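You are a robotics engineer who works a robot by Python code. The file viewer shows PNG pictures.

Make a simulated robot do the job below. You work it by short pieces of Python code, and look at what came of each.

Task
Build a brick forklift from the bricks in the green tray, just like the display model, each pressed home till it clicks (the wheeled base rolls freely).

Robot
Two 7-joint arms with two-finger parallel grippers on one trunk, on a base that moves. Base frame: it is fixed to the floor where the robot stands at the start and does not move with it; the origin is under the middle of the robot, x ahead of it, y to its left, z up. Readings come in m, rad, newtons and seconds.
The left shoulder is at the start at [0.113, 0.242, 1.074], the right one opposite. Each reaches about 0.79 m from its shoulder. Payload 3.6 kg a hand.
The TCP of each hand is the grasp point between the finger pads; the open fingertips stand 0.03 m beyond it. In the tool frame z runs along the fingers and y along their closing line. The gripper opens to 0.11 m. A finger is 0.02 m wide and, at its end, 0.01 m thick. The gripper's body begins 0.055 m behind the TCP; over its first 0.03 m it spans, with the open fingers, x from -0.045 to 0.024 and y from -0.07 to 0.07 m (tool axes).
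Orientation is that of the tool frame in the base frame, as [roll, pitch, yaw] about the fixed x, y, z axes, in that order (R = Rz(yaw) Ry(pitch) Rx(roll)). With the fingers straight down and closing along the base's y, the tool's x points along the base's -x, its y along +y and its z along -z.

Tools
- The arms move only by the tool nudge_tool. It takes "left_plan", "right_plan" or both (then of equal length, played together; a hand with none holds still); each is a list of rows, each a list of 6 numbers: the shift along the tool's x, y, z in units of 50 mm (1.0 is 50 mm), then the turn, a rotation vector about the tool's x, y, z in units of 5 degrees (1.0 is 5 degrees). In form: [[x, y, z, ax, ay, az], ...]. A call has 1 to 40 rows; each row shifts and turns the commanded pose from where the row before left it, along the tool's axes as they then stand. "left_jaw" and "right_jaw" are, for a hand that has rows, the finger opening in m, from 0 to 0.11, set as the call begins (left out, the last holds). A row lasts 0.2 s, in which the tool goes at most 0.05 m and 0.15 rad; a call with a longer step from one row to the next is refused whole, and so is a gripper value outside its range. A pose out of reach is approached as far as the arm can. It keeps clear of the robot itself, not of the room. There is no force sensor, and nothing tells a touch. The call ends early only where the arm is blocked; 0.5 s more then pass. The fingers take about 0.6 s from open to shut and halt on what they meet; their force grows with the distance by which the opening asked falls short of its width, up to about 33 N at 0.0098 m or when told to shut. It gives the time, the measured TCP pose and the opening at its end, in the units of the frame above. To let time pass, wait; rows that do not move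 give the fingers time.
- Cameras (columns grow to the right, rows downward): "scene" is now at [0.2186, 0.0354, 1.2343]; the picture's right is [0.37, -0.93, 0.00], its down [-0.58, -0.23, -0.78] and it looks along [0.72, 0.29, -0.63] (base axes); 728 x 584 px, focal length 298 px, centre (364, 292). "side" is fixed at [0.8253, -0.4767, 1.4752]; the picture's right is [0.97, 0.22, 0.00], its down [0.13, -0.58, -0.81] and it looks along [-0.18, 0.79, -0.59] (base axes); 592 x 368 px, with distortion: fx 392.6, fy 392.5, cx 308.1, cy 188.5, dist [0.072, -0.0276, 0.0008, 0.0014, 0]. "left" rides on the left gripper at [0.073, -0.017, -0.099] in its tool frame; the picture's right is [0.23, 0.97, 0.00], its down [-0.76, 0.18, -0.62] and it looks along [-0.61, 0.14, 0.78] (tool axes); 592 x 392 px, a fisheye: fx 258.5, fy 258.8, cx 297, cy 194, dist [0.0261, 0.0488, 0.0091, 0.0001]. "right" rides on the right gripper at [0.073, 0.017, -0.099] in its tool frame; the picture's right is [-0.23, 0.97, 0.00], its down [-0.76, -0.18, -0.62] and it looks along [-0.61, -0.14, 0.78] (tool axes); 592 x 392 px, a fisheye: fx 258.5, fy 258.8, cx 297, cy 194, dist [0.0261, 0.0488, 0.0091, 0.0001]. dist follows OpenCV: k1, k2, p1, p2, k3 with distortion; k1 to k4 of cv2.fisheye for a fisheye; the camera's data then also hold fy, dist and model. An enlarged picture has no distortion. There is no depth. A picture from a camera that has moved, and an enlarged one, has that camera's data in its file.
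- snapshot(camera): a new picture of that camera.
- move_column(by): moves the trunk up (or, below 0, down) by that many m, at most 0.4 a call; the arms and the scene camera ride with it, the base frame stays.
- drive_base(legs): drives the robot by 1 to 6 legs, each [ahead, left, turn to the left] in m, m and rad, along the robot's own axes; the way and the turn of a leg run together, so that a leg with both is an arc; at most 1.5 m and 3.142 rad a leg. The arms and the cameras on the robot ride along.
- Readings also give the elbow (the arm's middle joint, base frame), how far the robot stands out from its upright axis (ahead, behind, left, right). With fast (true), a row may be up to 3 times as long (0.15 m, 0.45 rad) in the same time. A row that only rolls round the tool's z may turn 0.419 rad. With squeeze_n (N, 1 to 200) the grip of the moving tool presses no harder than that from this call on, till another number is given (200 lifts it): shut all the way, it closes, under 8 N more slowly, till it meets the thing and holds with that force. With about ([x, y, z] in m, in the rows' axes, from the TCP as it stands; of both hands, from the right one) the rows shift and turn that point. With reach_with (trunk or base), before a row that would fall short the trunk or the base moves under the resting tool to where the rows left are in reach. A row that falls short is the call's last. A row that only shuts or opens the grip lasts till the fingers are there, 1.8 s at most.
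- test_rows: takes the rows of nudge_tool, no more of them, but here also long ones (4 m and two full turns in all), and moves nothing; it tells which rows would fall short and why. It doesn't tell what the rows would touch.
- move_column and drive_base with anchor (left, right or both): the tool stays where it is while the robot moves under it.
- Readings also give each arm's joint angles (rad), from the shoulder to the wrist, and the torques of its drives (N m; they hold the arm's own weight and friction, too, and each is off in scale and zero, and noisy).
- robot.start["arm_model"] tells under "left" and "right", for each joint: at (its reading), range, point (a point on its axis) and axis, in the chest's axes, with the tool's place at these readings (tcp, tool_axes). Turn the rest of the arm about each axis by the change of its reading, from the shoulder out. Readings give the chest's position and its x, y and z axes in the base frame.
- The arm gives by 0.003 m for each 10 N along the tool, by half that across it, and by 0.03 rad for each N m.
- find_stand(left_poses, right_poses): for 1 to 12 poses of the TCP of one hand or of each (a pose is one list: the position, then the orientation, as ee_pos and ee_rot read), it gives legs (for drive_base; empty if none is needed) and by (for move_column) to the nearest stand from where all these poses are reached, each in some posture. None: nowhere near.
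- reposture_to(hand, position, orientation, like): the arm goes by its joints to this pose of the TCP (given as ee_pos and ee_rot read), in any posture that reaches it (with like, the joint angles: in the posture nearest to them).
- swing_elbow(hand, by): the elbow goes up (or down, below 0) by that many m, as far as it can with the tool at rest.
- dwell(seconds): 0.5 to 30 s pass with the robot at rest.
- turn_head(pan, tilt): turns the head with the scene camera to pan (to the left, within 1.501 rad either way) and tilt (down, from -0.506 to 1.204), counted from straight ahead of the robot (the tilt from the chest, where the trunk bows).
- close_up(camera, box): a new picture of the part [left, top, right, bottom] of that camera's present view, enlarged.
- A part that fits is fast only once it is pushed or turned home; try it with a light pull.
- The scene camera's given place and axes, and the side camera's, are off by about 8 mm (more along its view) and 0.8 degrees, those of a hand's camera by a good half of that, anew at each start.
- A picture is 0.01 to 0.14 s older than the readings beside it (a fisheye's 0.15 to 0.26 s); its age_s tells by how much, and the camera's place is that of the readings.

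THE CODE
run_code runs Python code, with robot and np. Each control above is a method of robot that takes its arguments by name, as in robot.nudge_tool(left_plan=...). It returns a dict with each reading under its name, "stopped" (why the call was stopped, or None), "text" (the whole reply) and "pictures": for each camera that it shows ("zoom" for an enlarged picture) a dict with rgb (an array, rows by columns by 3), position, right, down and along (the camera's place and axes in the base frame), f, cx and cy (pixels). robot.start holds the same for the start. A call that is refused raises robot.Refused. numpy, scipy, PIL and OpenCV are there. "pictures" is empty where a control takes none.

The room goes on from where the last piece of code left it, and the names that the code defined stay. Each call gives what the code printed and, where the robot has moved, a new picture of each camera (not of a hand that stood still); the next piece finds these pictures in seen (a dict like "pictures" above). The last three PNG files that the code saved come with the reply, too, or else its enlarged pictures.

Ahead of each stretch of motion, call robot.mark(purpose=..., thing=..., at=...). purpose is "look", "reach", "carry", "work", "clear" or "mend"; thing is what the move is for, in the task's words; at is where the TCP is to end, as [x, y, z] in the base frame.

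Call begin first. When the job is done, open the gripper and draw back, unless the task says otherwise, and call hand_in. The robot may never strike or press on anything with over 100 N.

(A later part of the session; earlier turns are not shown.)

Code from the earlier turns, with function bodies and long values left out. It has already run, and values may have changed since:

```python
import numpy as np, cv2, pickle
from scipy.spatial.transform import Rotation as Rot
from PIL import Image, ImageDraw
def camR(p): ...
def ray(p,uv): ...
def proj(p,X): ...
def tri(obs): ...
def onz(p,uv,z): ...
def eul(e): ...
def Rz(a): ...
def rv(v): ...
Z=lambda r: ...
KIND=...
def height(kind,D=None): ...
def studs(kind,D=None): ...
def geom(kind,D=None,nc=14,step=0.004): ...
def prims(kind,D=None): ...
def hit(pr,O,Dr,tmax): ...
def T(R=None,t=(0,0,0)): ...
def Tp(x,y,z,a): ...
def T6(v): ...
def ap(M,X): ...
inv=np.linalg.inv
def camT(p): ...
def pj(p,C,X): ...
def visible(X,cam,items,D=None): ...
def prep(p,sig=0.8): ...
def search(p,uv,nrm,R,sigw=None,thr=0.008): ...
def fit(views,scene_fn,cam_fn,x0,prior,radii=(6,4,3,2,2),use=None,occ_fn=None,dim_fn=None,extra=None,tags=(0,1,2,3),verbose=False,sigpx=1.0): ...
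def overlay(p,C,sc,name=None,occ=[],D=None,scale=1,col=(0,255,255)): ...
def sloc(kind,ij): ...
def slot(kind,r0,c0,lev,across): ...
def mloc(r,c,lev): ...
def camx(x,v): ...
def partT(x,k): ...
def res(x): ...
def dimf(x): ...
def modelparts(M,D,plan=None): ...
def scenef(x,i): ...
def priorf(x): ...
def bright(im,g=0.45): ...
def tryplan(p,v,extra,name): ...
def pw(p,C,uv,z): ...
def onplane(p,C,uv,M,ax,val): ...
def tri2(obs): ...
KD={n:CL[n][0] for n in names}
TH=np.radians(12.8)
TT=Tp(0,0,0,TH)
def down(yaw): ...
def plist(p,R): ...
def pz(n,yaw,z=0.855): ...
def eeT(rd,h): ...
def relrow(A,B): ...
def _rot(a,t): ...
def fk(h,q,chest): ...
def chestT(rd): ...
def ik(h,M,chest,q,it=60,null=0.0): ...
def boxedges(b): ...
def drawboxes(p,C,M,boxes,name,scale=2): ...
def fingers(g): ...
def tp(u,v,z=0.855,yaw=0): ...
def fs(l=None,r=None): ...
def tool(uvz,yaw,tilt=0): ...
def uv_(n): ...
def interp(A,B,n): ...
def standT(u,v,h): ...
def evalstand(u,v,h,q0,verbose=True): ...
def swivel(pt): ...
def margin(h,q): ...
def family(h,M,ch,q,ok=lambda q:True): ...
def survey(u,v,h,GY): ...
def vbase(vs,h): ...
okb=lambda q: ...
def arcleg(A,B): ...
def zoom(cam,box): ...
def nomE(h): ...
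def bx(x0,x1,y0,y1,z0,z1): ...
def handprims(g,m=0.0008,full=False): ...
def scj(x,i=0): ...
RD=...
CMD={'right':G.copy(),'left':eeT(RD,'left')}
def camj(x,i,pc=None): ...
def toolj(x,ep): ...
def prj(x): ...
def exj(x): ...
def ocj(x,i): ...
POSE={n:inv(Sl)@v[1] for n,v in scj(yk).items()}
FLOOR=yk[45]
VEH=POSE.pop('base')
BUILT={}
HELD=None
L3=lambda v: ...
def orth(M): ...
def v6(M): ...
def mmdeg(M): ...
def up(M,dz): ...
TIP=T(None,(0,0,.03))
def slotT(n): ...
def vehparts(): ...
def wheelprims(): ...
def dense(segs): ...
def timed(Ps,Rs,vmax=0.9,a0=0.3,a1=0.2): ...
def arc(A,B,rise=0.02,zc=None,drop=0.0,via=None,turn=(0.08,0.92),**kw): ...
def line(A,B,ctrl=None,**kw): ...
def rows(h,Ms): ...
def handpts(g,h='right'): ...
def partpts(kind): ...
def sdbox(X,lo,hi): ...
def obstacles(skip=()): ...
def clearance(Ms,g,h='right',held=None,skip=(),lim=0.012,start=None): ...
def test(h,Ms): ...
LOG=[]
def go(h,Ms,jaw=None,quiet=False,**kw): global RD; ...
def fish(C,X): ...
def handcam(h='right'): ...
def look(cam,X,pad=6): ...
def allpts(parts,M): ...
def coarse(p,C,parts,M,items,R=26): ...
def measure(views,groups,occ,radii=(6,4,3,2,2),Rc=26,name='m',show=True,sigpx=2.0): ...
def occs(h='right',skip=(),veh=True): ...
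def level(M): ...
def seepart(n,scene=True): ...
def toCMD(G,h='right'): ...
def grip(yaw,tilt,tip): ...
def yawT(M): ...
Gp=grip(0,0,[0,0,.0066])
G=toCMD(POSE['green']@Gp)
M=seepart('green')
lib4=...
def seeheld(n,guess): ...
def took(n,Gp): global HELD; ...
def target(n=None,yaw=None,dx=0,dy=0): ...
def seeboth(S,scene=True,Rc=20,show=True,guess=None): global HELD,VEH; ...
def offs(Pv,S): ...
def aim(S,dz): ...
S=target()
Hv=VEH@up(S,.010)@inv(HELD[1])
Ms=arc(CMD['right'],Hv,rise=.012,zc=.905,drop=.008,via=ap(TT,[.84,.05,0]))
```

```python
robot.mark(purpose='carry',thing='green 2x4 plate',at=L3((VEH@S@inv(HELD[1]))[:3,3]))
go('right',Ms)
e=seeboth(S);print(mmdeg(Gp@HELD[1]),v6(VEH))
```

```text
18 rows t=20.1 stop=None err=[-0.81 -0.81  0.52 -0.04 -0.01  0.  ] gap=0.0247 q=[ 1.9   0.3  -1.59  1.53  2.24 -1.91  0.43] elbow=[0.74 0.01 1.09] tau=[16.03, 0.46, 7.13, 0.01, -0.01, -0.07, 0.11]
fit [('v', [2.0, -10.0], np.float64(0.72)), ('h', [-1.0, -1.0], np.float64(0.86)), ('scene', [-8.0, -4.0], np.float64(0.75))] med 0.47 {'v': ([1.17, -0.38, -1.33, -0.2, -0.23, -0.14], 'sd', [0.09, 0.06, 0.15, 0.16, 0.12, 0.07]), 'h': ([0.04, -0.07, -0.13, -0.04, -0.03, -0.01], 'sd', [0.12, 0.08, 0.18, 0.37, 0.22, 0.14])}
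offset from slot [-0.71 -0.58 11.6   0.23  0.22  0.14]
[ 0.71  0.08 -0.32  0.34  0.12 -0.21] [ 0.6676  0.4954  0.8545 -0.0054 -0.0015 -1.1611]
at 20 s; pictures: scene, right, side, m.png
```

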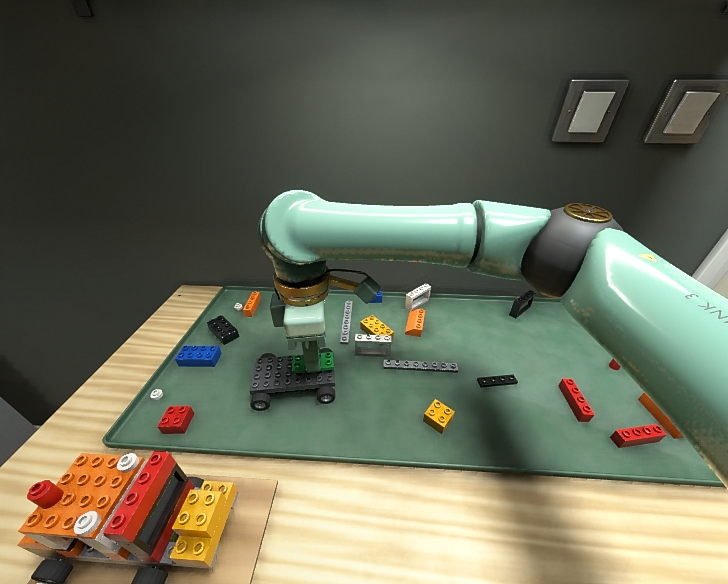

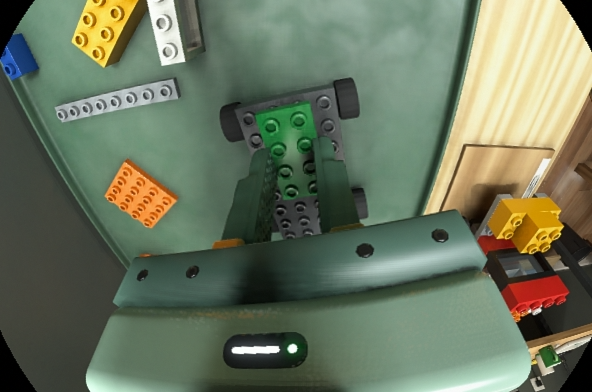

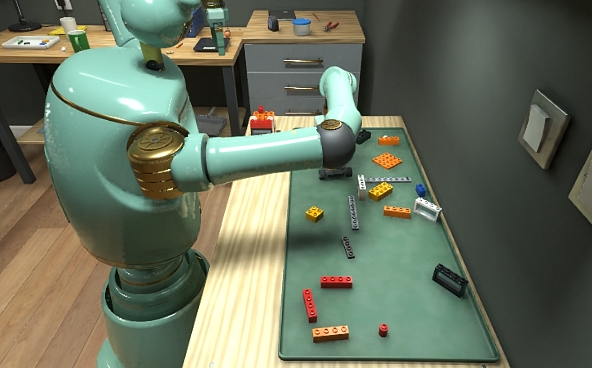

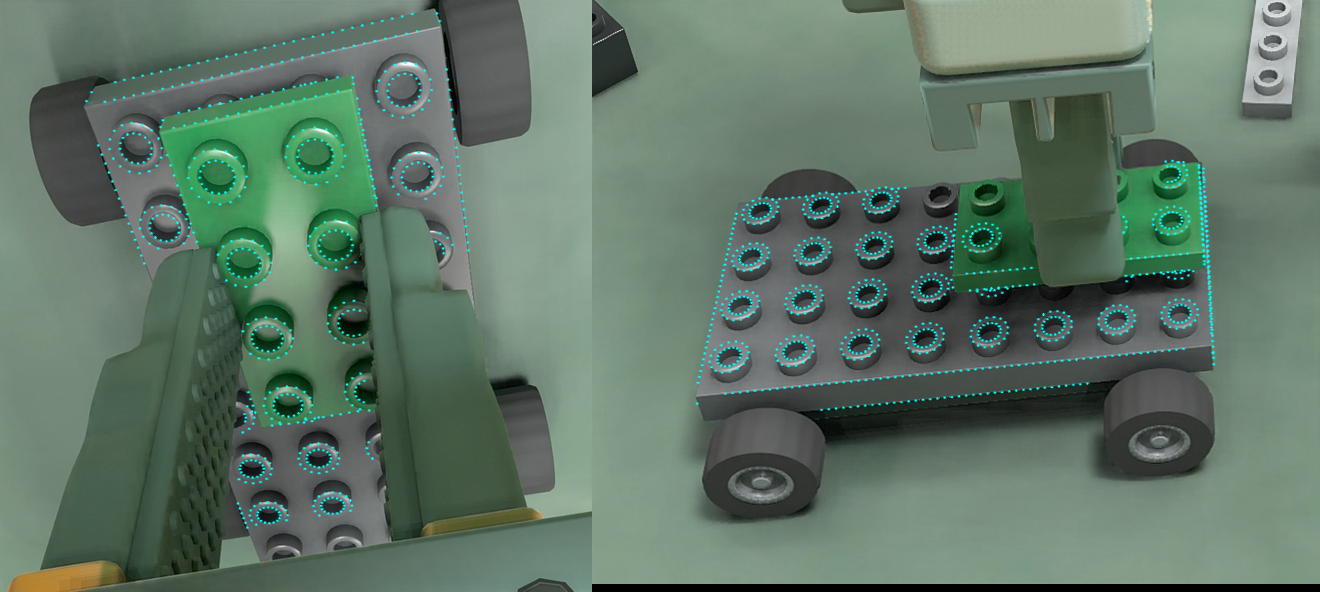

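```python
go('right',line(CMD['right'],aim(S,.0052)))
e=seeboth(S,show=False)
Image.fromarray(np.zeros((8,8,3),np.uint8)).save('m.png')
```

```text
2 rows t=20.8 stop=None err=[-0.09 -0.15  0.12  0.26 -0.13  0.14] gap=0.0247 q=[ 1.89  0.3  -1.59  1.53  2.22 -1.9   0.42] elbow=[0.74 0.01 1.09] tau=[16.42, 0.36, 7.16, 0.13, 0.08, -0.07, 0.08]
fit [('v', [-2.0, 0.0], np.float64(0.64)), ('h', [0.0, 0.0], np.float64(0.87)), ('scene', [-5.0, -4.0], np.float64(0.74))] med 0.48 {'v': ([-1.19, 0.62, -1.1, -0.12, -0.01, 0.07], 'sd', [0.09, 0.07, 0.16, 0.16, 0.13, 0.08]), 'h': ([0.13, 0.0, -0.16, -0.09, 0.01, 0.11], 'sd', [0.12, 0.09, 0.19, 0.37, 0.22, 0.14])}
offset from slot [0.59 0.4  5.74 0.45 0.21 0.19]
at 21 s; pictures: scene, right, side, m.png
```

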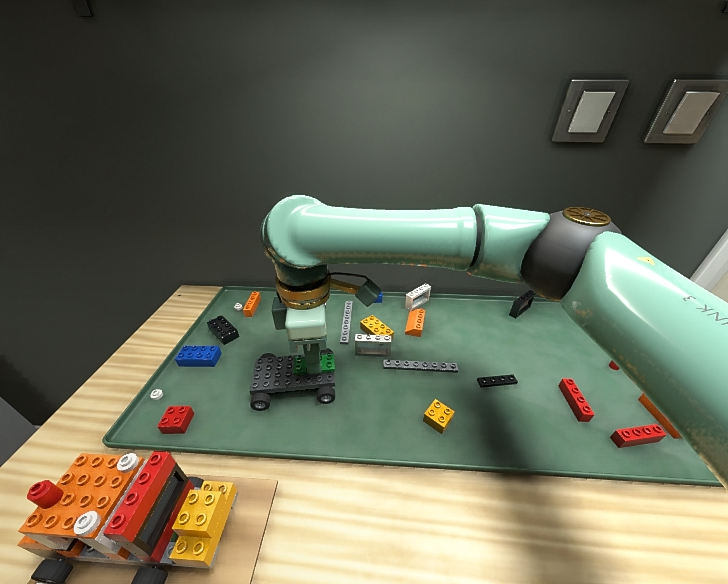

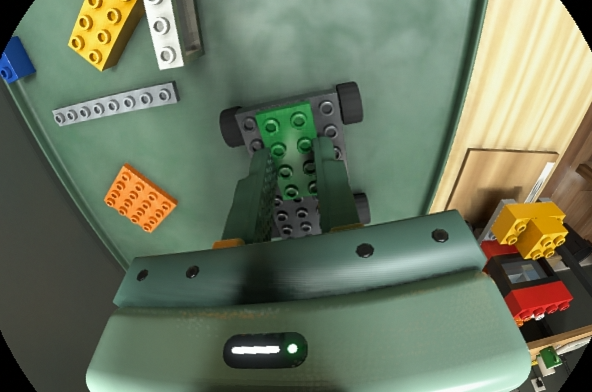

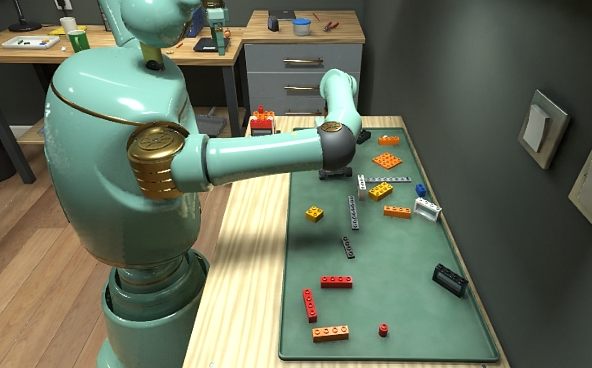

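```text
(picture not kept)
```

```python
RD=robot.snapshot(camera='right');print(RD['text'][:300],RD['pictures']['right']['age_s'],RD.keys())
```

```text
taken 0.212 dict_keys(['stopped', 'text', 'taken', 'pictures'])
at 21 s; pictures: none, as the robot has not moved
```

```python
h_,c_,M_,q_,t_=LOG[-1]
RD={'right_ee_pos':L3(M_[:3,3]),'right_ee_rot':L3(Rot.from_matrix(M_[:3,:3]).as_euler('xyz')),'right_finger_gap':.0247,'left_finger_gap':.11,'left_ee_pos':L3(CMD['left'][:3,3]),'left_ee_rot':L3(Rot.from_matrix(CMD['left'][:3,:3]).as_euler('xyz'))}
e=seeboth(S,show=False)
e=seeboth(S,show=False,scene=False)
Image.fromarray(np.zeros((8,8,3),np.uint8)).save('m.png')
```

```text
fit [('v', [0.0, -1.0], np.float64(0.76)), ('h', [0.0, -1.0], np.float64(0.87)), ('scene', [-2.0, -6.0], np.float64(0.78))] med 0.48 {'v': ([0.0, 0.01, -0.04, 0.0, -0.0, -0.01], 'sd', [0.09, 0.07, 0.16, 0.16, 0.13, 0.08]), 'h': ([-0.01, 0.02, -0.04, -0.1, -0.04, 0.01], 'sd', [0.12, 0.09, 0.19, 0.38, 0.22, 0.14])}
offset from slot [0.6  0.38 5.74 0.55 0.26 0.21]
fit [('v', [0.0, -1.0], np.float64(0.76)), ('h', [-1.0, -1.0], np.float64(0.87))] med 0.48 {'v': ([-0.08, -0.03, -0.26, 0.09, 0.08, 0.01], 'sd', [0.11, 0.08, 0.2, 0.26, 0.16, 0.09]), 'h': ([0.04, -0.03, 0.05, 0.19, -0.08, -0.04], 'sd', [0.17, 0.09, 0.27, 0.4, 0.27, 0.15])}
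offset from slot [0.62 0.45 6.09 0.26 0.27 0.17]
at 21 s; pictures: m.png
```

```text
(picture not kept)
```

```python
robot.mark(purpose='work',thing='green 2x4 plate',at=L3((VEH@S@inv(HELD[1]))[:3,3]))
A=aim(T(None,(.00015,.0001,0))@S,.0012)
go('right',line(CMD['right'],A,ctrl=[(A@TIP)[:3,3]+[0,0,.004]]))
e=seeboth(S,guess=VEH@up(S,.003))
```

```text
2 rows t=21.5 stop=None err=[ 0.16 -0.33  4.91  0.2  -0.19  0.37] gap=0.0247 q=[ 1.89  0.29 -1.59  1.52  2.23 -1.91  0.42] elbow=[0.74 0.02 1.08] tau=[11.97, -0.11, 4.03, 0.31, 0.34, -0.02, 0.11]
fit [('v', [2.0, 6.0], np.float64(0.76)), ('h', [-2.0, 5.0], np.float64(0.76)), ('scene', [3.0, -7.0], np.float64(0.75))] med 0.48 {'v': ([-0.94, -0.15, 1.05, 0.3, 0.24, 0.1], 'sd', [0.11, 0.07, 0.18, 0.16, 0.14, 0.08]), 'h': ([-0.02, -0.44, 2.07, 0.21, -0.41, 0.3], 'sd', [0.12, 0.09, 0.2, 0.36, 0.22, 0.14])}
offset from slot [ 0.94  0.55  4.16 -0.51  0.16  0.19]
at 22 s; pictures: scene, side, m.png
```

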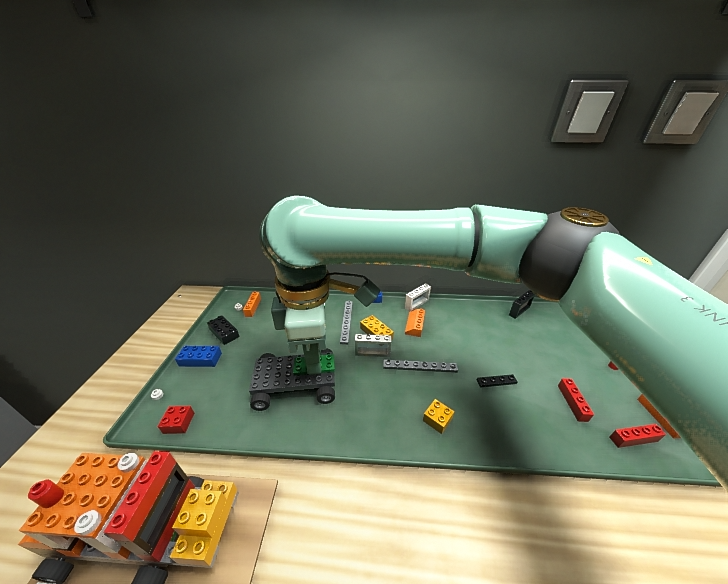

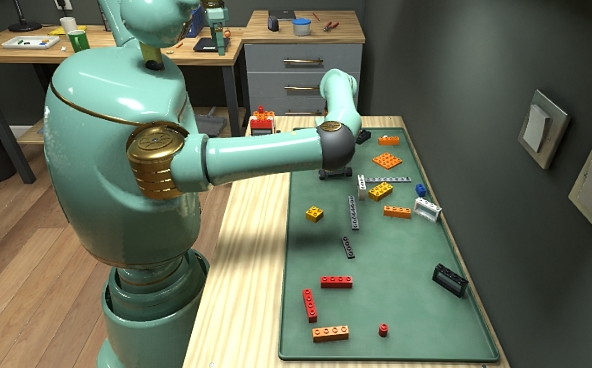

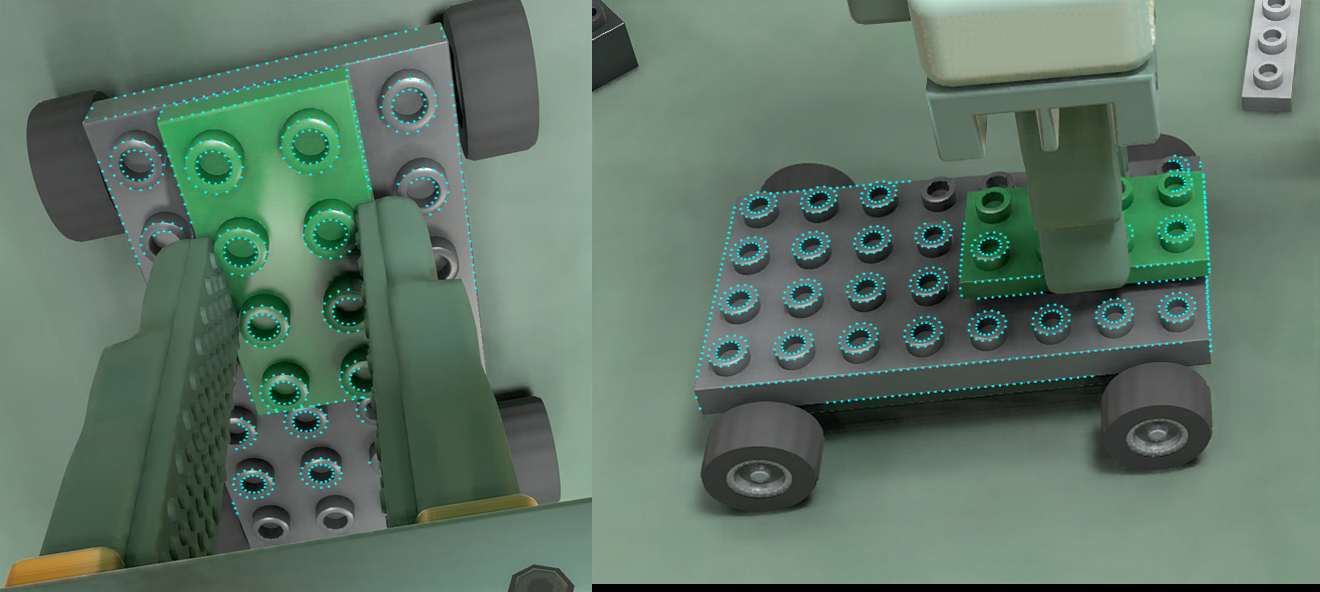

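```python
A=T(None,VEH[:3,:3]@[-.0003,-.0004,-.005])@CMD['right']
go('right',interp(CMD['right'],A,3))
e=seeboth(S,guess=VEH@up(S,.002))
```

```text
3 rows t=22.4 stop=None err=[ 0.54  0.35  9.61  0.25 -0.3   0.37] gap=0.0247 q=[ 1.89  0.29 -1.59  1.52  2.22 -1.91  0.42] elbow=[0.74 0.02 1.09] tau=[6.81, -0.42, 0.57, 0.24, 0.32, 0.09, 0.05]
fit [('v', [-2.0, 3.0], np.float64(0.77)), ('h', [-6.0, 6.0], np.float64(0.78)), ('scene', [0.0, -3.0], np.float64(0.74))] med 0.49 {'v': ([-0.76, 0.46, 0.06, 0.01, 0.05, -0.02], 'sd', [0.11, 0.07, 0.17, 0.16, 0.14, 0.08]), 'h': ([-0.15, -0.96, 2.02, -0.06, -0.2, 0.23], 'sd', [0.12, 0.09, 0.2, 0.37, 0.22, 0.14])}
offset from slot [0.91 0.51 3.98 0.05 0.15 0.25]
at 23 s; pictures: scene, side, m.png
```

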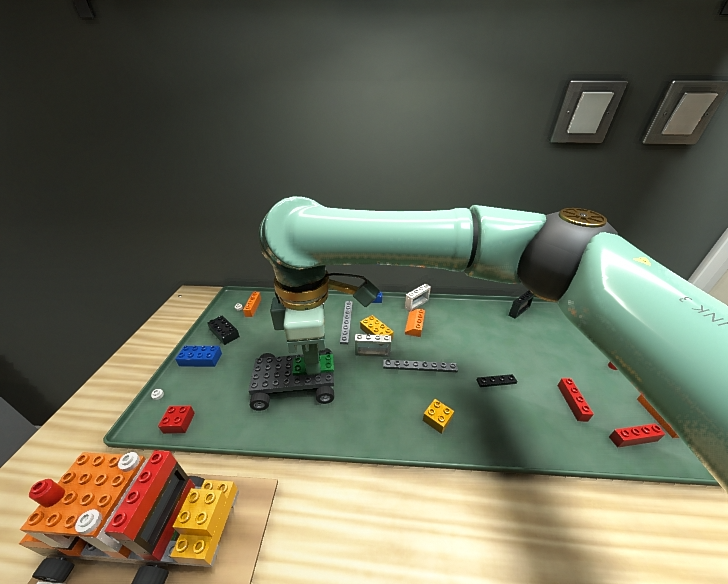

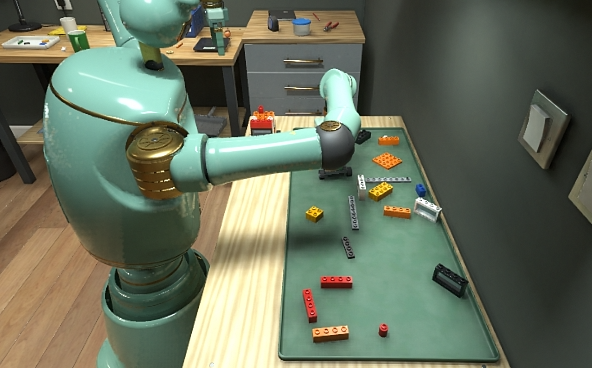

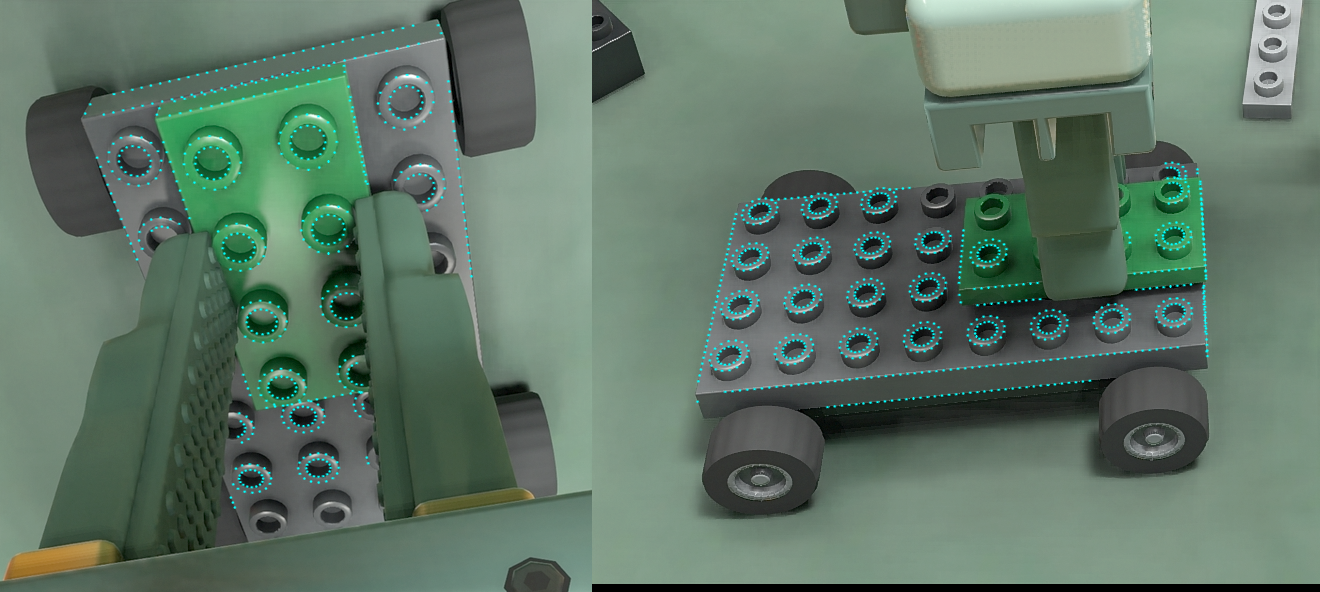

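```python
robot.mark(purpose='mend',thing='green 2x4 plate',at=L3((VEH@S@inv(HELD[1]))[:3,3]))
A1=T(None,(0,0,.0092))@CMD['right'];A2=T(None,VEH[:3,:3]@[-.0007,-.0001,0])@A1
go('right',interp(CMD['right'],A1,2)+[A2])
e=seeboth(S,show=False,guess=VEH@up(S,.005))
def blank(): Image.fromarray(np.zeros((8,8,3),np.uint8)).save('m.png')
blank()
```

```text
3 rows t=24.3 stop=None err=[-0.69  1.24  1.51  0.21 -0.07 -0.09] gap=0.0247 q=[ 1.89  0.29 -1.6   1.52  2.24 -1.91  0.43] elbow=[0.74 0.02 1.09] tau=[13.97, -0.68, 5.99, 0.46, 0.27, 0.12, 0.17]
fit [('v', [2.0, 10.0], np.float64(0.73)), ('h', [5.0, 5.0], np.float64(0.84)), ('scene', [9.0, -3.0], np.float64(0.8))] med 0.43 {'v': ([-1.65, -0.07, 1.51, 0.07, -0.01, -0.01], 'sd', [0.1, 0.07, 0.17, 0.16, 0.13, 0.08]), 'h': ([0.8, 0.6, 0.74, -0.0, 0.05, -0.21], 'sd', [0.11, 0.08, 0.19, 0.35, 0.21, 0.14])}
offset from slot [ 0.85 -0.52  4.22 -0.07 -0.03 -0.2 ]
at 24 s; pictures: scene, side, m.png
```

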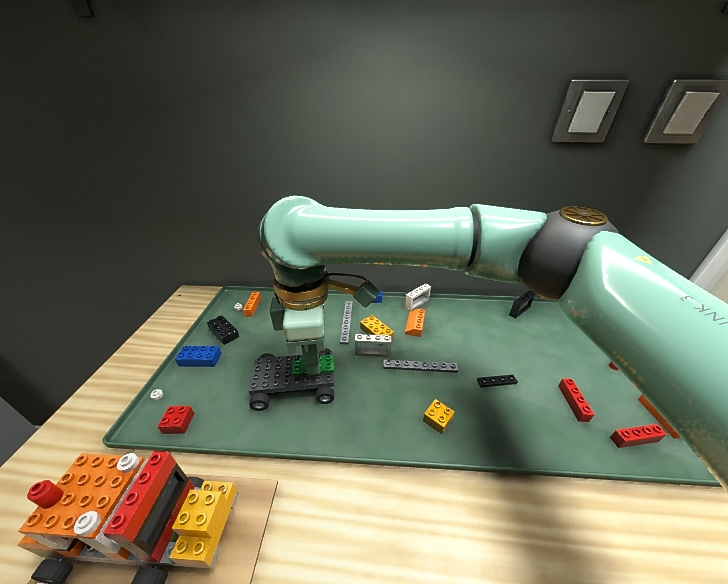

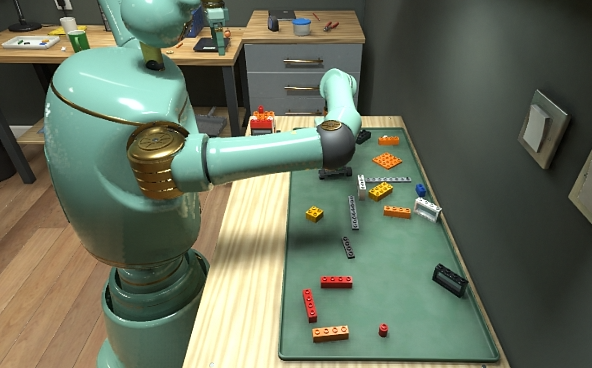

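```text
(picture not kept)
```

```python
RD=robot.dwell(seconds=1.0);print(RD['time_s'],RD['right_joint torques'],(eeT(RD,'right')[:3,3]-CMD['right'][:3,3])*1000,RD['chest position'],RD['trunk travel left (down, up)'])
e=seeboth(S,show=False);blank()
```

```text
25.4 [14.25, -0.4, 6.4, 0.45, 0.39, 0.08, 0.11] [-0.8873  1.3447  1.5078] [0.2789, 0.2598, 1.0758] [-0.192, 0.571]
fit [('v', [1.0, 0.0], np.float64(0.75)), ('h', [0.0, -1.0], np.float64(0.87)), ('scene', [7.0, -1.0], np.float64(0.82))] med 0.44 {'v': ([-0.12, -0.1, 0.17, -0.03, -0.01, 0.0], 'sd', [0.09, 0.07, 0.17, 0.16, 0.13, 0.08]), 'h': ([-0.08, 0.07, 0.2, 0.05, 0.05, -0.0], 'sd', [0.11, 0.08, 0.18, 0.35, 0.21, 0.14])}
offset from slot [ 0.88 -0.57  4.24  0.03 -0.07 -0.21]
at 25 s; pictures: scene, side, m.png
```

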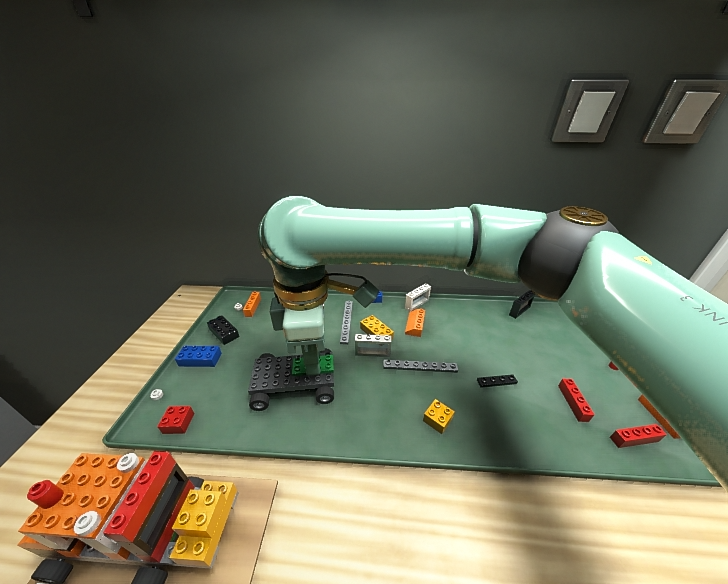

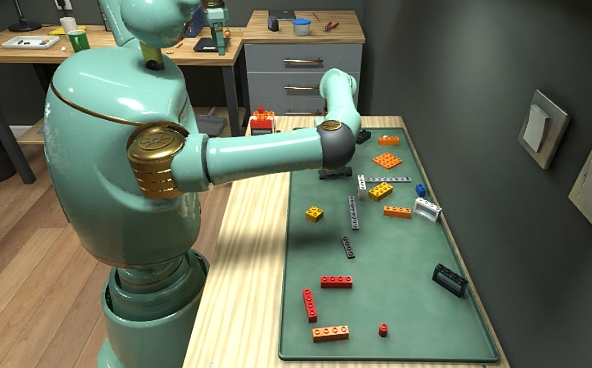

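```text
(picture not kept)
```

```python
def shift(dx,dy,dz,A=None): return T(None,level(VEH)[:3,:3]@np.array([dx,dy,dz])/1000)@(CMD['right'] if A is None else A)
go('right',[shift(0,0,2.5),shift(-.85,.5,2.5),shift(-.85,.5,1.5)])
e=seeboth(S,show=False);blank()
```

```text
3 rows t=26.3 stop=None err=[-1.    0.07 -0.59 -0.02  0.16 -0.21] gap=0.0247 q=[ 1.89  0.28 -1.6   1.51  2.24 -1.91  0.43] elbow=[0.74 0.02 1.08] tau=[15.89, 0.74, 7.4, -0.57, 0.01, -0.04, 0.13]
fit [('v', [1.0, -12.0], np.float64(0.67)), ('h', [0.0, -1.0], np.float64(0.87)), ('scene', [-1.0, -3.0], np.float64(0.75))] med 0.43 {'v': ([1.67, -0.55, -0.98, -0.18, -0.17, -0.29], 'sd', [0.09, 0.07, 0.16, 0.16, 0.13, 0.08]), 'h': ([-0.03, 0.0, 0.02, -0.11, 0.04, -0.01], 'sd', [0.11, 0.08, 0.18, 0.35, 0.21, 0.14])}
offset from slot [-0.39 -0.26  4.54 -0.09 -0.05 -0.04]
at 26 s; pictures: scene, side, m.png
```

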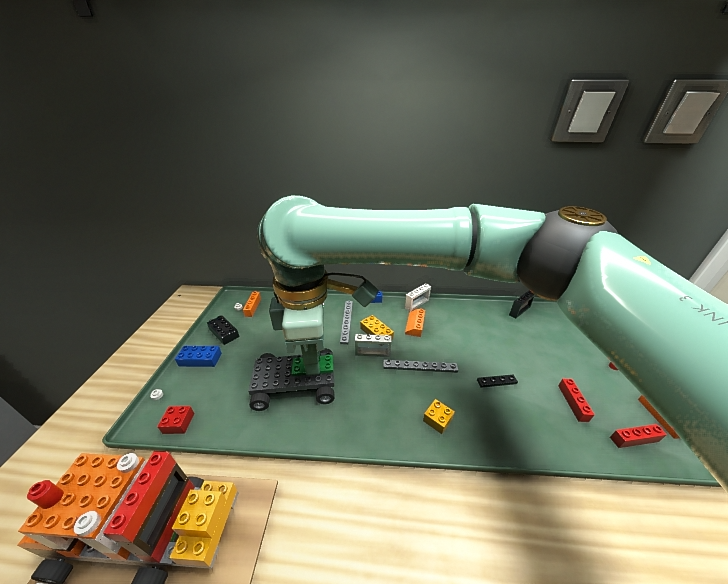

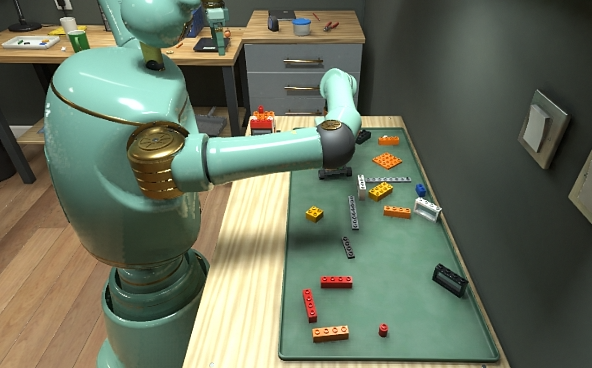

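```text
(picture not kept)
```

```python
robot.mark(purpose='work',thing='green 2x4 plate',at=L3((VEH@S@inv(HELD[1]))[:3,3]))
go('right',[shift(.1,.1,-1),shift(.1,.1,-3.5),shift(.1,.1,-6),shift(.1,.1,-8)])
e=seeboth(S,guess=VEH@up(S,.002))
```

```text
4 rows t=27.6 stop=None err=[ 0.96  0.72  7.21  0.31 -0.02 -0.26] gap=0.0247 q=[ 1.88  0.29 -1.59  1.51  2.23 -1.9   0.43] elbow=[0.74 0.02 1.09] tau=[10.45, 0.5, 2.43, 0.01, -0.09, -0.16, 0.12]
fit [('v', [-10.0, 6.0], np.float64(0.74)), ('h', [-11.0, 9.0], np.float64(0.86)), ('scene', [4.0, 3.0], np.float64(0.76))] med 0.44 {'v': ([-0.48, 2.12, 0.9, 0.2, 0.19, 0.06], 'sd', [0.09, 0.07, 0.17, 0.16, 0.13, 0.08]), 'h': ([0.54, -2.2, 1.76, 0.09, -0.34, -0.03], 'sd', [0.11, 0.08, 0.19, 0.35, 0.21, 0.14])}
offset from slot [-0.06  0.06  2.97 -0.29  0.14 -0.09]
at 28 s; pictures: scene, side, m.png
```

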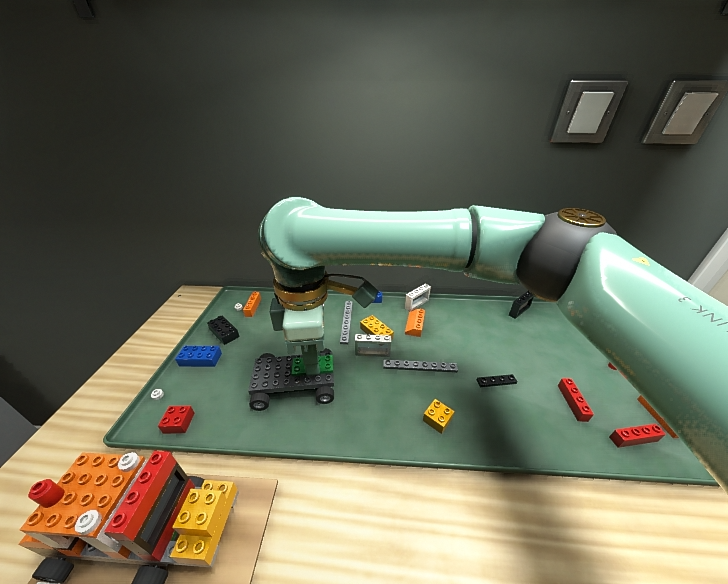

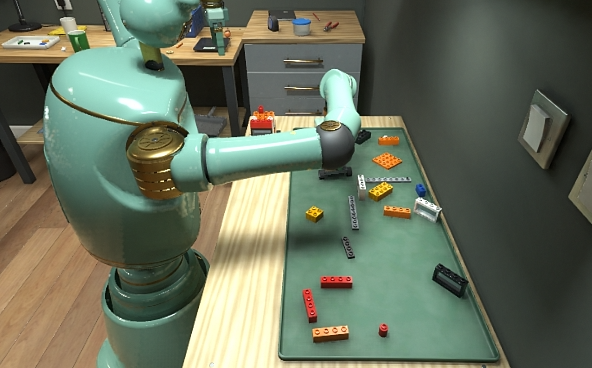

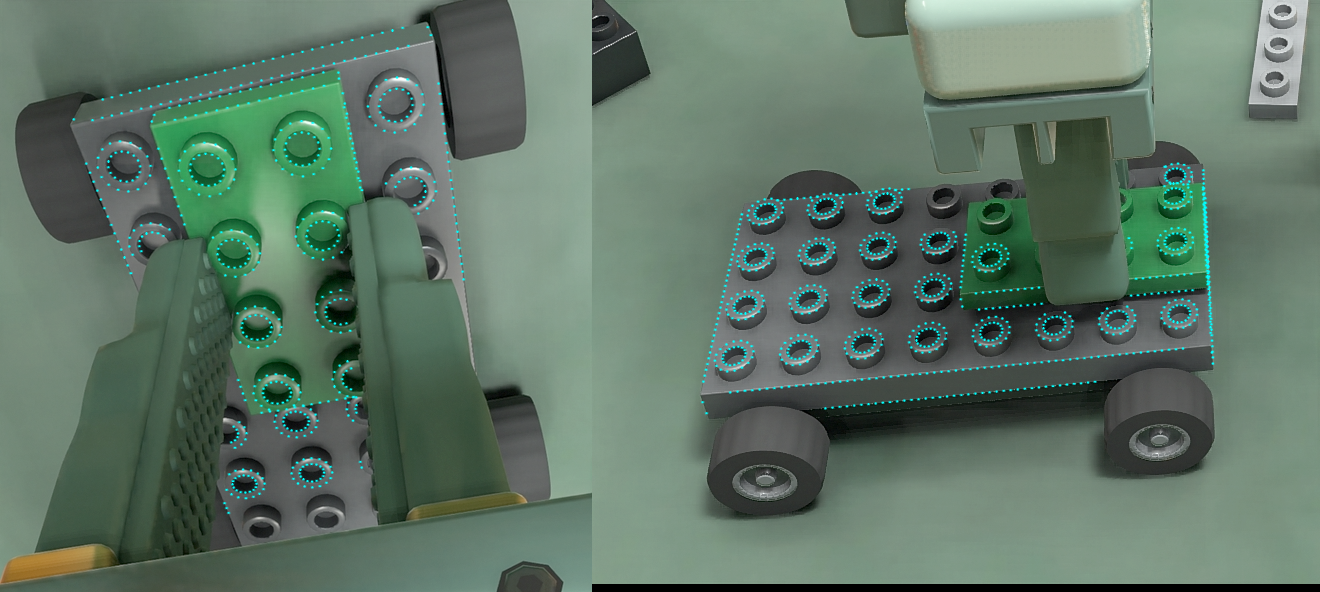

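```python
print(mmdeg(Gp@HELD[1]))
go('right',[shift(0,0,-3),shift(0,0,-6),shift(0,0,-8)])
e=seeboth(S,guess=VEH@up(S,.001));print(mmdeg(Gp@HELD[1]))
```

```text
[ 1.19 -0.16 -0.93  0.19 -0.32  0.05]
3 rows t=28.4 stop=None err=[-1.34  1.12 11.51  0.46 -0.08 -0.26] gap=0.0247 q=[ 1.88  0.28 -1.59  1.51  2.22 -1.9   0.42] elbow=[0.73 0.02 1.08] tau=[4.66, -0.72, -1.17, -0.04, 0.13, -0.06, 0.05]
fit [('v', [11.0, 2.0], np.float64(0.7)), ('h', [12.0, 0.0], np.float64(0.78)), ('scene', [6.0, -1.0], np.float64(0.77))] med 0.45 {'v': ([-1.03, -2.02, 0.05, -0.07, -0.12, -0.01], 'sd', [0.09, 0.07, 0.16, 0.16, 0.13, 0.08]), 'h': ([0.96, 1.92, -0.83, -0.17, 0.22, -0.17], 'sd', [0.12, 0.09, 0.19, 0.36, 0.21, 0.14])}
offset from slot [ 0.06  0.11  0.06  0.24 -0.1  -0.16]
[ 0.74 -0.07 -0.04 -0.15  0.15 -0.03]
at 29 s; pictures: scene, right, side, m.png
```

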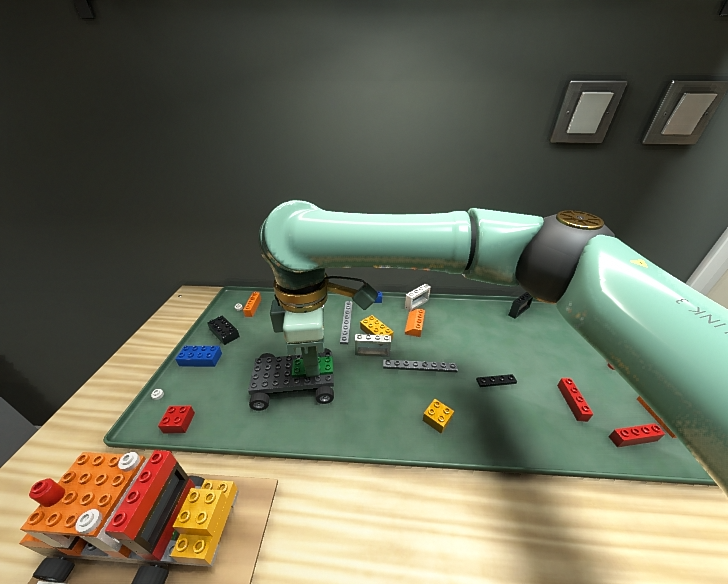

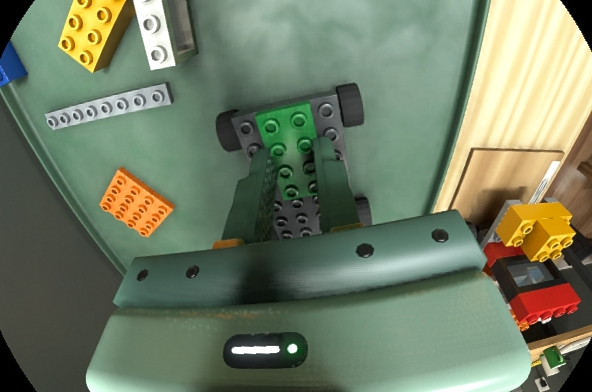

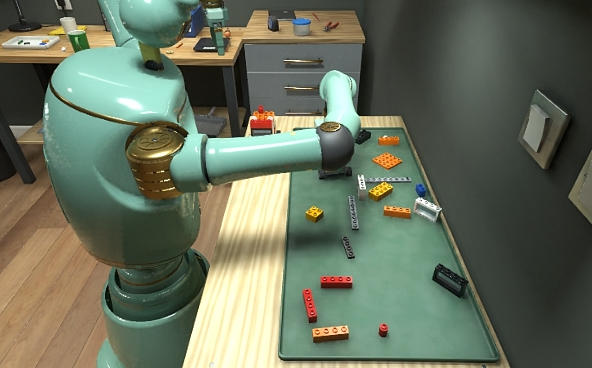

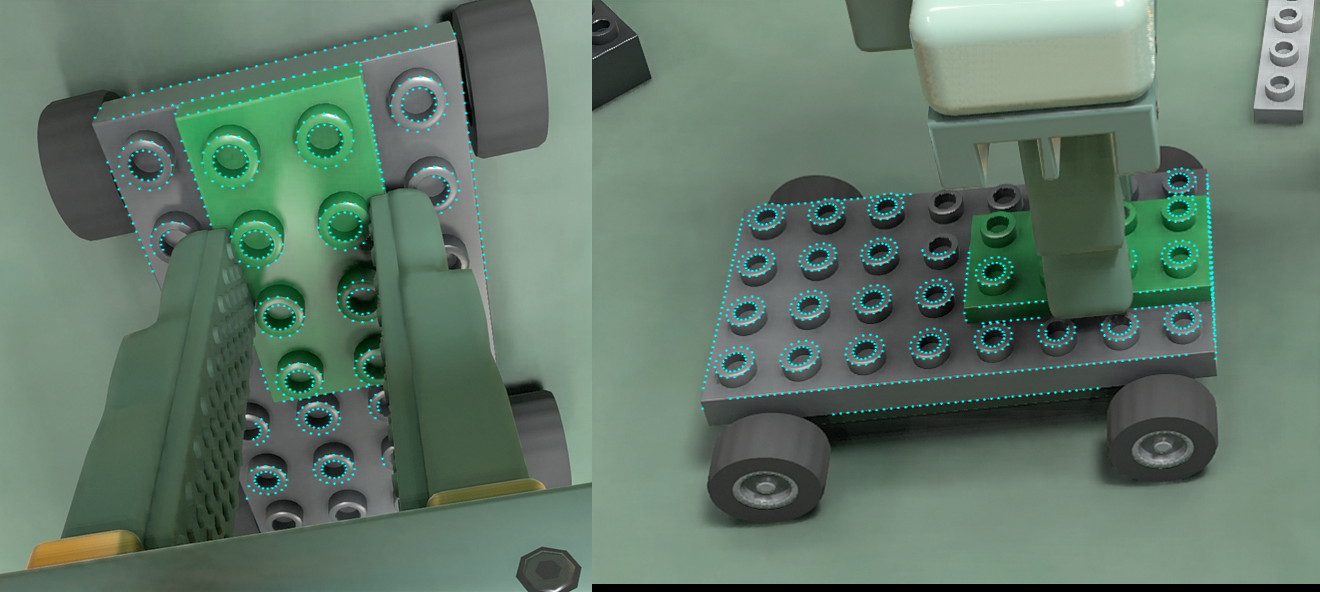

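```python
lib5=r'''
def sync(Mw): return level(CMD['right']@inv(eeT(RD,'right'))@Mw)
def seeveh(show=False,Rc=20,scene=True):
    global VEH
    vp=vehparts();X=allpts(vp,VEH);vs=[look('right',X,4)]+([look('scene',X,4)] if scene else [])
    VEH=measure(vs,{'v':(vp,VEH,[.003,.003,.0015,.006,.006,.015])},occs(veh=False),show=show,Rc=Rc)['v']
def done():
    global HELD
    BUILT[HELD[0]]=S.copy();HELD=None
def fitback(): return np.r_[ap(inv(TT),VEH[:3,3]),np.degrees(np.arctan2(VEH[1,0],VEH[0,0])-TH)]
'''
open('lib5.py','w').write(lib5);exec(lib5)
robot.mark(purpose='clear',thing='green 2x4 plate',at=L3(shift(0,0,20)[:3,3]))
done();VEH=level(VEH);VEH[2,3]=FLOOR+.032
n='blue12';Gp=grip(90,14,[0,.001,.0097]);G=POSE[n]@Gp;Hv=T(None,-G[:3,2]*.022)@G;print(yawT(G))
A=shift(0,0,14)
Ms=arc(A,Hv,rise=.008,zc=.90,drop=0);print(len(Ms),clearance(Ms,.042,lim=.02),clearance([Hv,G],.042,lim=.02))
tx=test('right',[A]+Ms+[G]);print(tx)
go('right',[shift(0,0,6),shift(0,0,11),A],jaw=.030)
robot.mark(purpose='reach',thing='blue 1x2 brick',at=L3(G[:3,3]))
if 'every row' in tx:
    go('right',Ms+[Ms[-1]],jaw=.042)
    M=seepart(n);print(mmdeg(inv(POSE[n])@sync(M)))
```

```text
5.986305151935239
18 {'blue12': (np.float64(11.9), 17), 'blue12.s': (np.float64(11.2), 17), 'v_base': (np.float64(17.0), 0), 'v_base.s': (np.float64(12.8), 0), 'v_green': (np.float64(11.7), 0), 'v_green.s': (np.float64(10.0), 0)} {'greyA': (np.float64(20.0), 1), 'blue12': (np.float64(5.2), 1), 'blue12.s': (np.float64(8.2), 1), 'wall': (np.float64(16.7), 1), 'floor': (np.float64(7.3), 1), 'rim': (np.float64(4.1), 1)}
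every row is in reach
3 rows t=29.5 stop=None err=[-1.14 -0.08 -1.79 -0.11 -0.2  -0.21] gap=0.0316 q=[ 1.89  0.28 -1.6   1.51  2.23 -1.91  0.43] elbow=[0.74 0.02 1.09] tau=[16.46, -0.53, 7.38, -0.47, 0.02, -0.04, 0.1]
19 rows t=34.3 stop=None err=[-0.27 -0.14  1.12 -0.25 -0.06 -0.02] gap=0.0425 q=[ 1.91  0.35 -1.75  0.93  2.   -1.58  1.31] elbow=[0.74 0.   1.09] tau=[18.59, -0.21, 5.8, -1.09, -0.12, -0.05, 0.04]
fit [('p', [-4.0, 9.0], np.float64(0.83))] med 0.61 {'p': ([0.64, 0.29, 1.05, 0.02, -0.0, 0.11], 'sd', [0.07, 0.3, 0.34, 0.16, 0.15, 0.35])}
[ 0.32  0.62 -0.07  0.    0.    0.13]
at 34 s; pictures: scene, right, side, m.png
```

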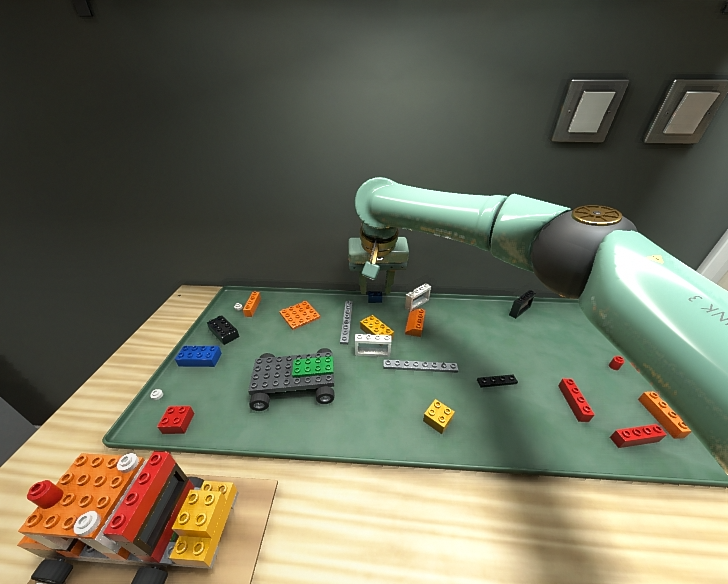

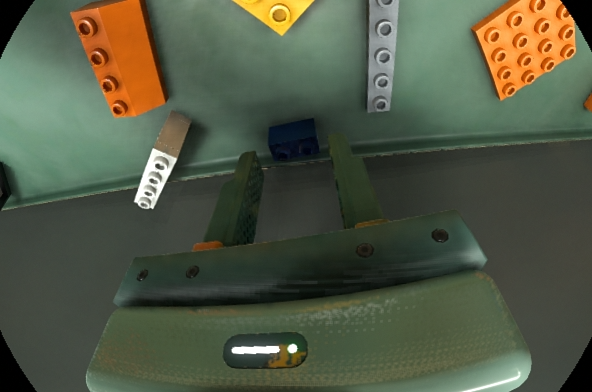

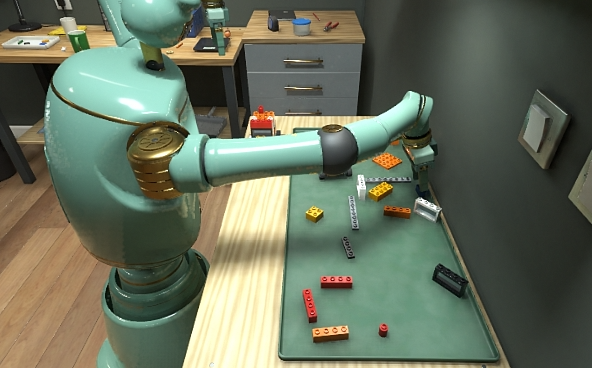

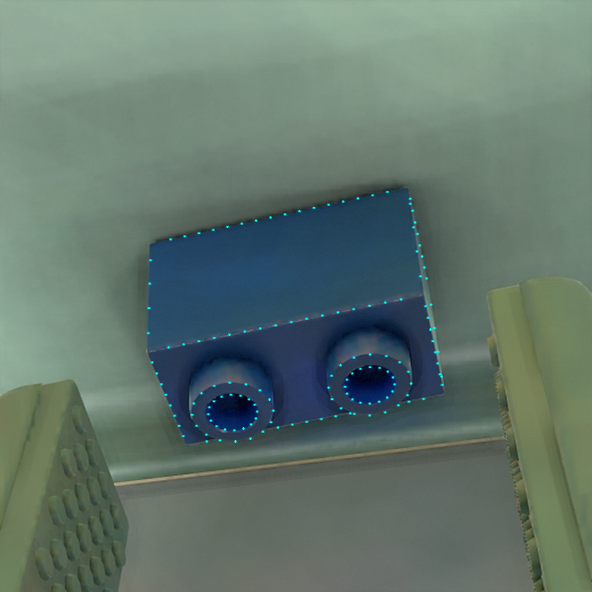

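```python
def grab(n,M,Gp,check=True):
    POSE[n]=level(M);G=toCMD(POSE[n]@Gp);a=(CMD['right']@TIP)[:3,3];b=(G@TIP)[:3,3]
    G=T(CMD['right'][:3,:3],b)@inv(TIP) if Rot.from_matrix(G[:3,:3]@CMD['right'][:3,:3].T).magnitude()<.004 else G
    Pc=sync(POSE[n])
    go('right',line(CMD['right'],G,ctrl=[b-G[:3,2]*np.linalg.norm(a-b)*.55]))
    if check:
        POSE[n]=eeT(RD,'right')@inv(Gp);Tm=eeT(RD,'right');H=seeheld(n,inv(Gp));print('before closing: part off',mmdeg(Gp@H))
    go('right',[CMD['right']],jaw=0);took(n,Gp)
grab(n,M,Gp)
def seeveh_scene():
    """vehicle in the scene camera, against the loose bricks"""
    vp=vehparts();X=allpts(vp,VEH);p=look('scene',X,45)
    near={k:(KD[k],M) for k,M in POSE.items() if np.linalg.norm(M[:2,3]-VEH[:2,3])<.25}
    c=T(None,VEH[:3,3]);near={k:(kd,inv(c)@M) for k,(kd,M) in near.items()}
    o=measure([p],{'w':(near,c,[.002,.002,.002,.003,.003,.003]),'v':(vp,VEH,[.004,.003,.002,.003,.003,.015])},occs(skip=list(POSE),veh=False),show=False)
    return level(c@inv(o['w'])@o['v'])
V2=seeveh_scene();print(mmdeg(inv(VEH)@V2));VEH=V2;print(fitback())
S=target();Hv=VEH@up(S,.012)@inv(HELD[1])
Ms=arc(CMD['right'],Hv,rise=.01,zc=.905,drop=.012);Ms.append(Ms[-1])
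print(len(Ms),clearance(Ms,.032,held=HELD,lim=.02),test('right',Ms));blank()
```

```text
3 rows t=35.3 stop=None err=[-0.24  0.73 -0.66 -0.05  0.15 -0.09] gap=0.0425 q=[ 1.86  0.33 -1.74  0.88  1.97 -1.53  1.26] elbow=[0.74 0.   1.07] tau=[18.57, 0.05, 5.39, -0.15, -0.18, 0.05, 0.13]
fit [('h', [-6.0, -13.0], np.float64(0.8))] med 0.56 {'h': ([0.37, -1.05, -0.87, -0.06, -0.15, 0.0], 'sd', [0.08, 0.26, 0.27, 0.34, 0.24, 0.34])}
before closing: part off [ 0.37 -1.05 -0.87 -0.06 -0.15  0.  ]
1 rows t=36.0 stop=None err=[-0.14  0.23 -0.86 -0.16  0.11 -0.11] gap=0.0303 q=[ 1.86  0.33 -1.74  0.88  1.97 -1.54  1.26] elbow=[0.74 0.   1.07] tau=[18.62, 0.15, 5.47, -0.7, -0.09, 0.05, 0.1]
fit [('h', [-1.0, -2.0], np.float64(0.75))] med 0.63 {'h': ([-0.01, -0.36, 0.06, 0.07, -0.15, 0.25], 'sd', [0.16, 0.33, 0.36, 0.34, 0.39, 0.53])}
in hand off [-0.01 -0.36  0.06  0.07 -0.15  0.25]
fit [('w', [0.0, -1.0], np.float64(0.76)), ('v', [6.0, -2.0], np.float64(0.79))] med 0.23 {'w': ([0.37, 0.15, -0.09, 0.01, 0.01, 0.0], 'sd', [0.21, 0.13, 0.22, 0.05, 0.05, 0.05]), 'v': ([1.97, 0.6, -0.25, 0.04, 0.03, 0.22], 'sd', [0.08, 0.32, 0.37, 0.12, 0.12, 0.1])}
[ 1.96  0.21 -0.17  0.    0.    0.21]
[  0.7607   0.3378   0.8557 -79.2077]
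19 {'v_base': (np.float64(12.0), 17), 'v_base.s': (np.float64(7.8), 17), 'v_green': (np.float64(5.6), 17), 'v_green.s': (np.float64(3.8), 17), 'wall': (np.float64(16.0), 0), 'floor': (np.float64(8.3), 0), 'rim': (np.float64(7.2), 0)} every row is in reach
at 36 s; pictures: scene, right, side, m.png
```

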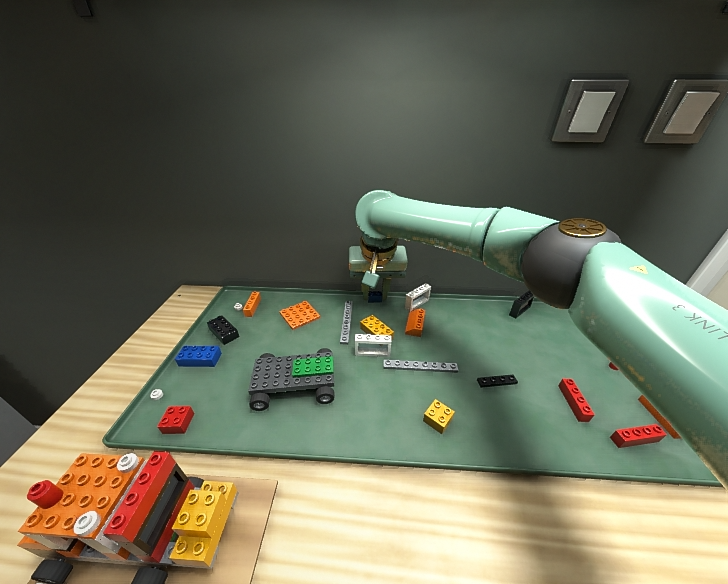

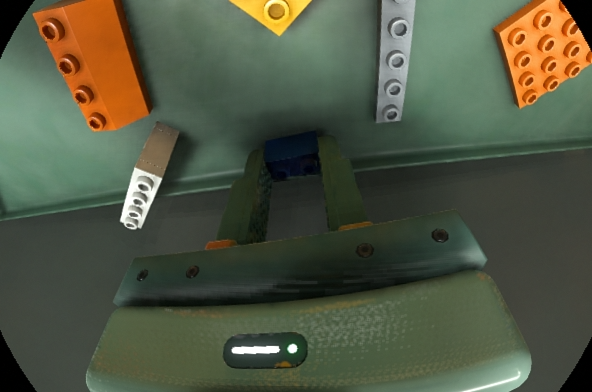

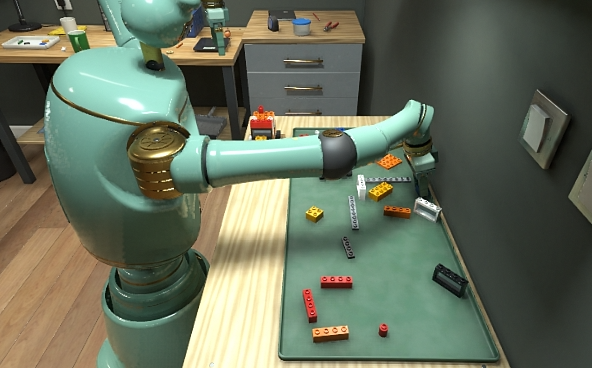

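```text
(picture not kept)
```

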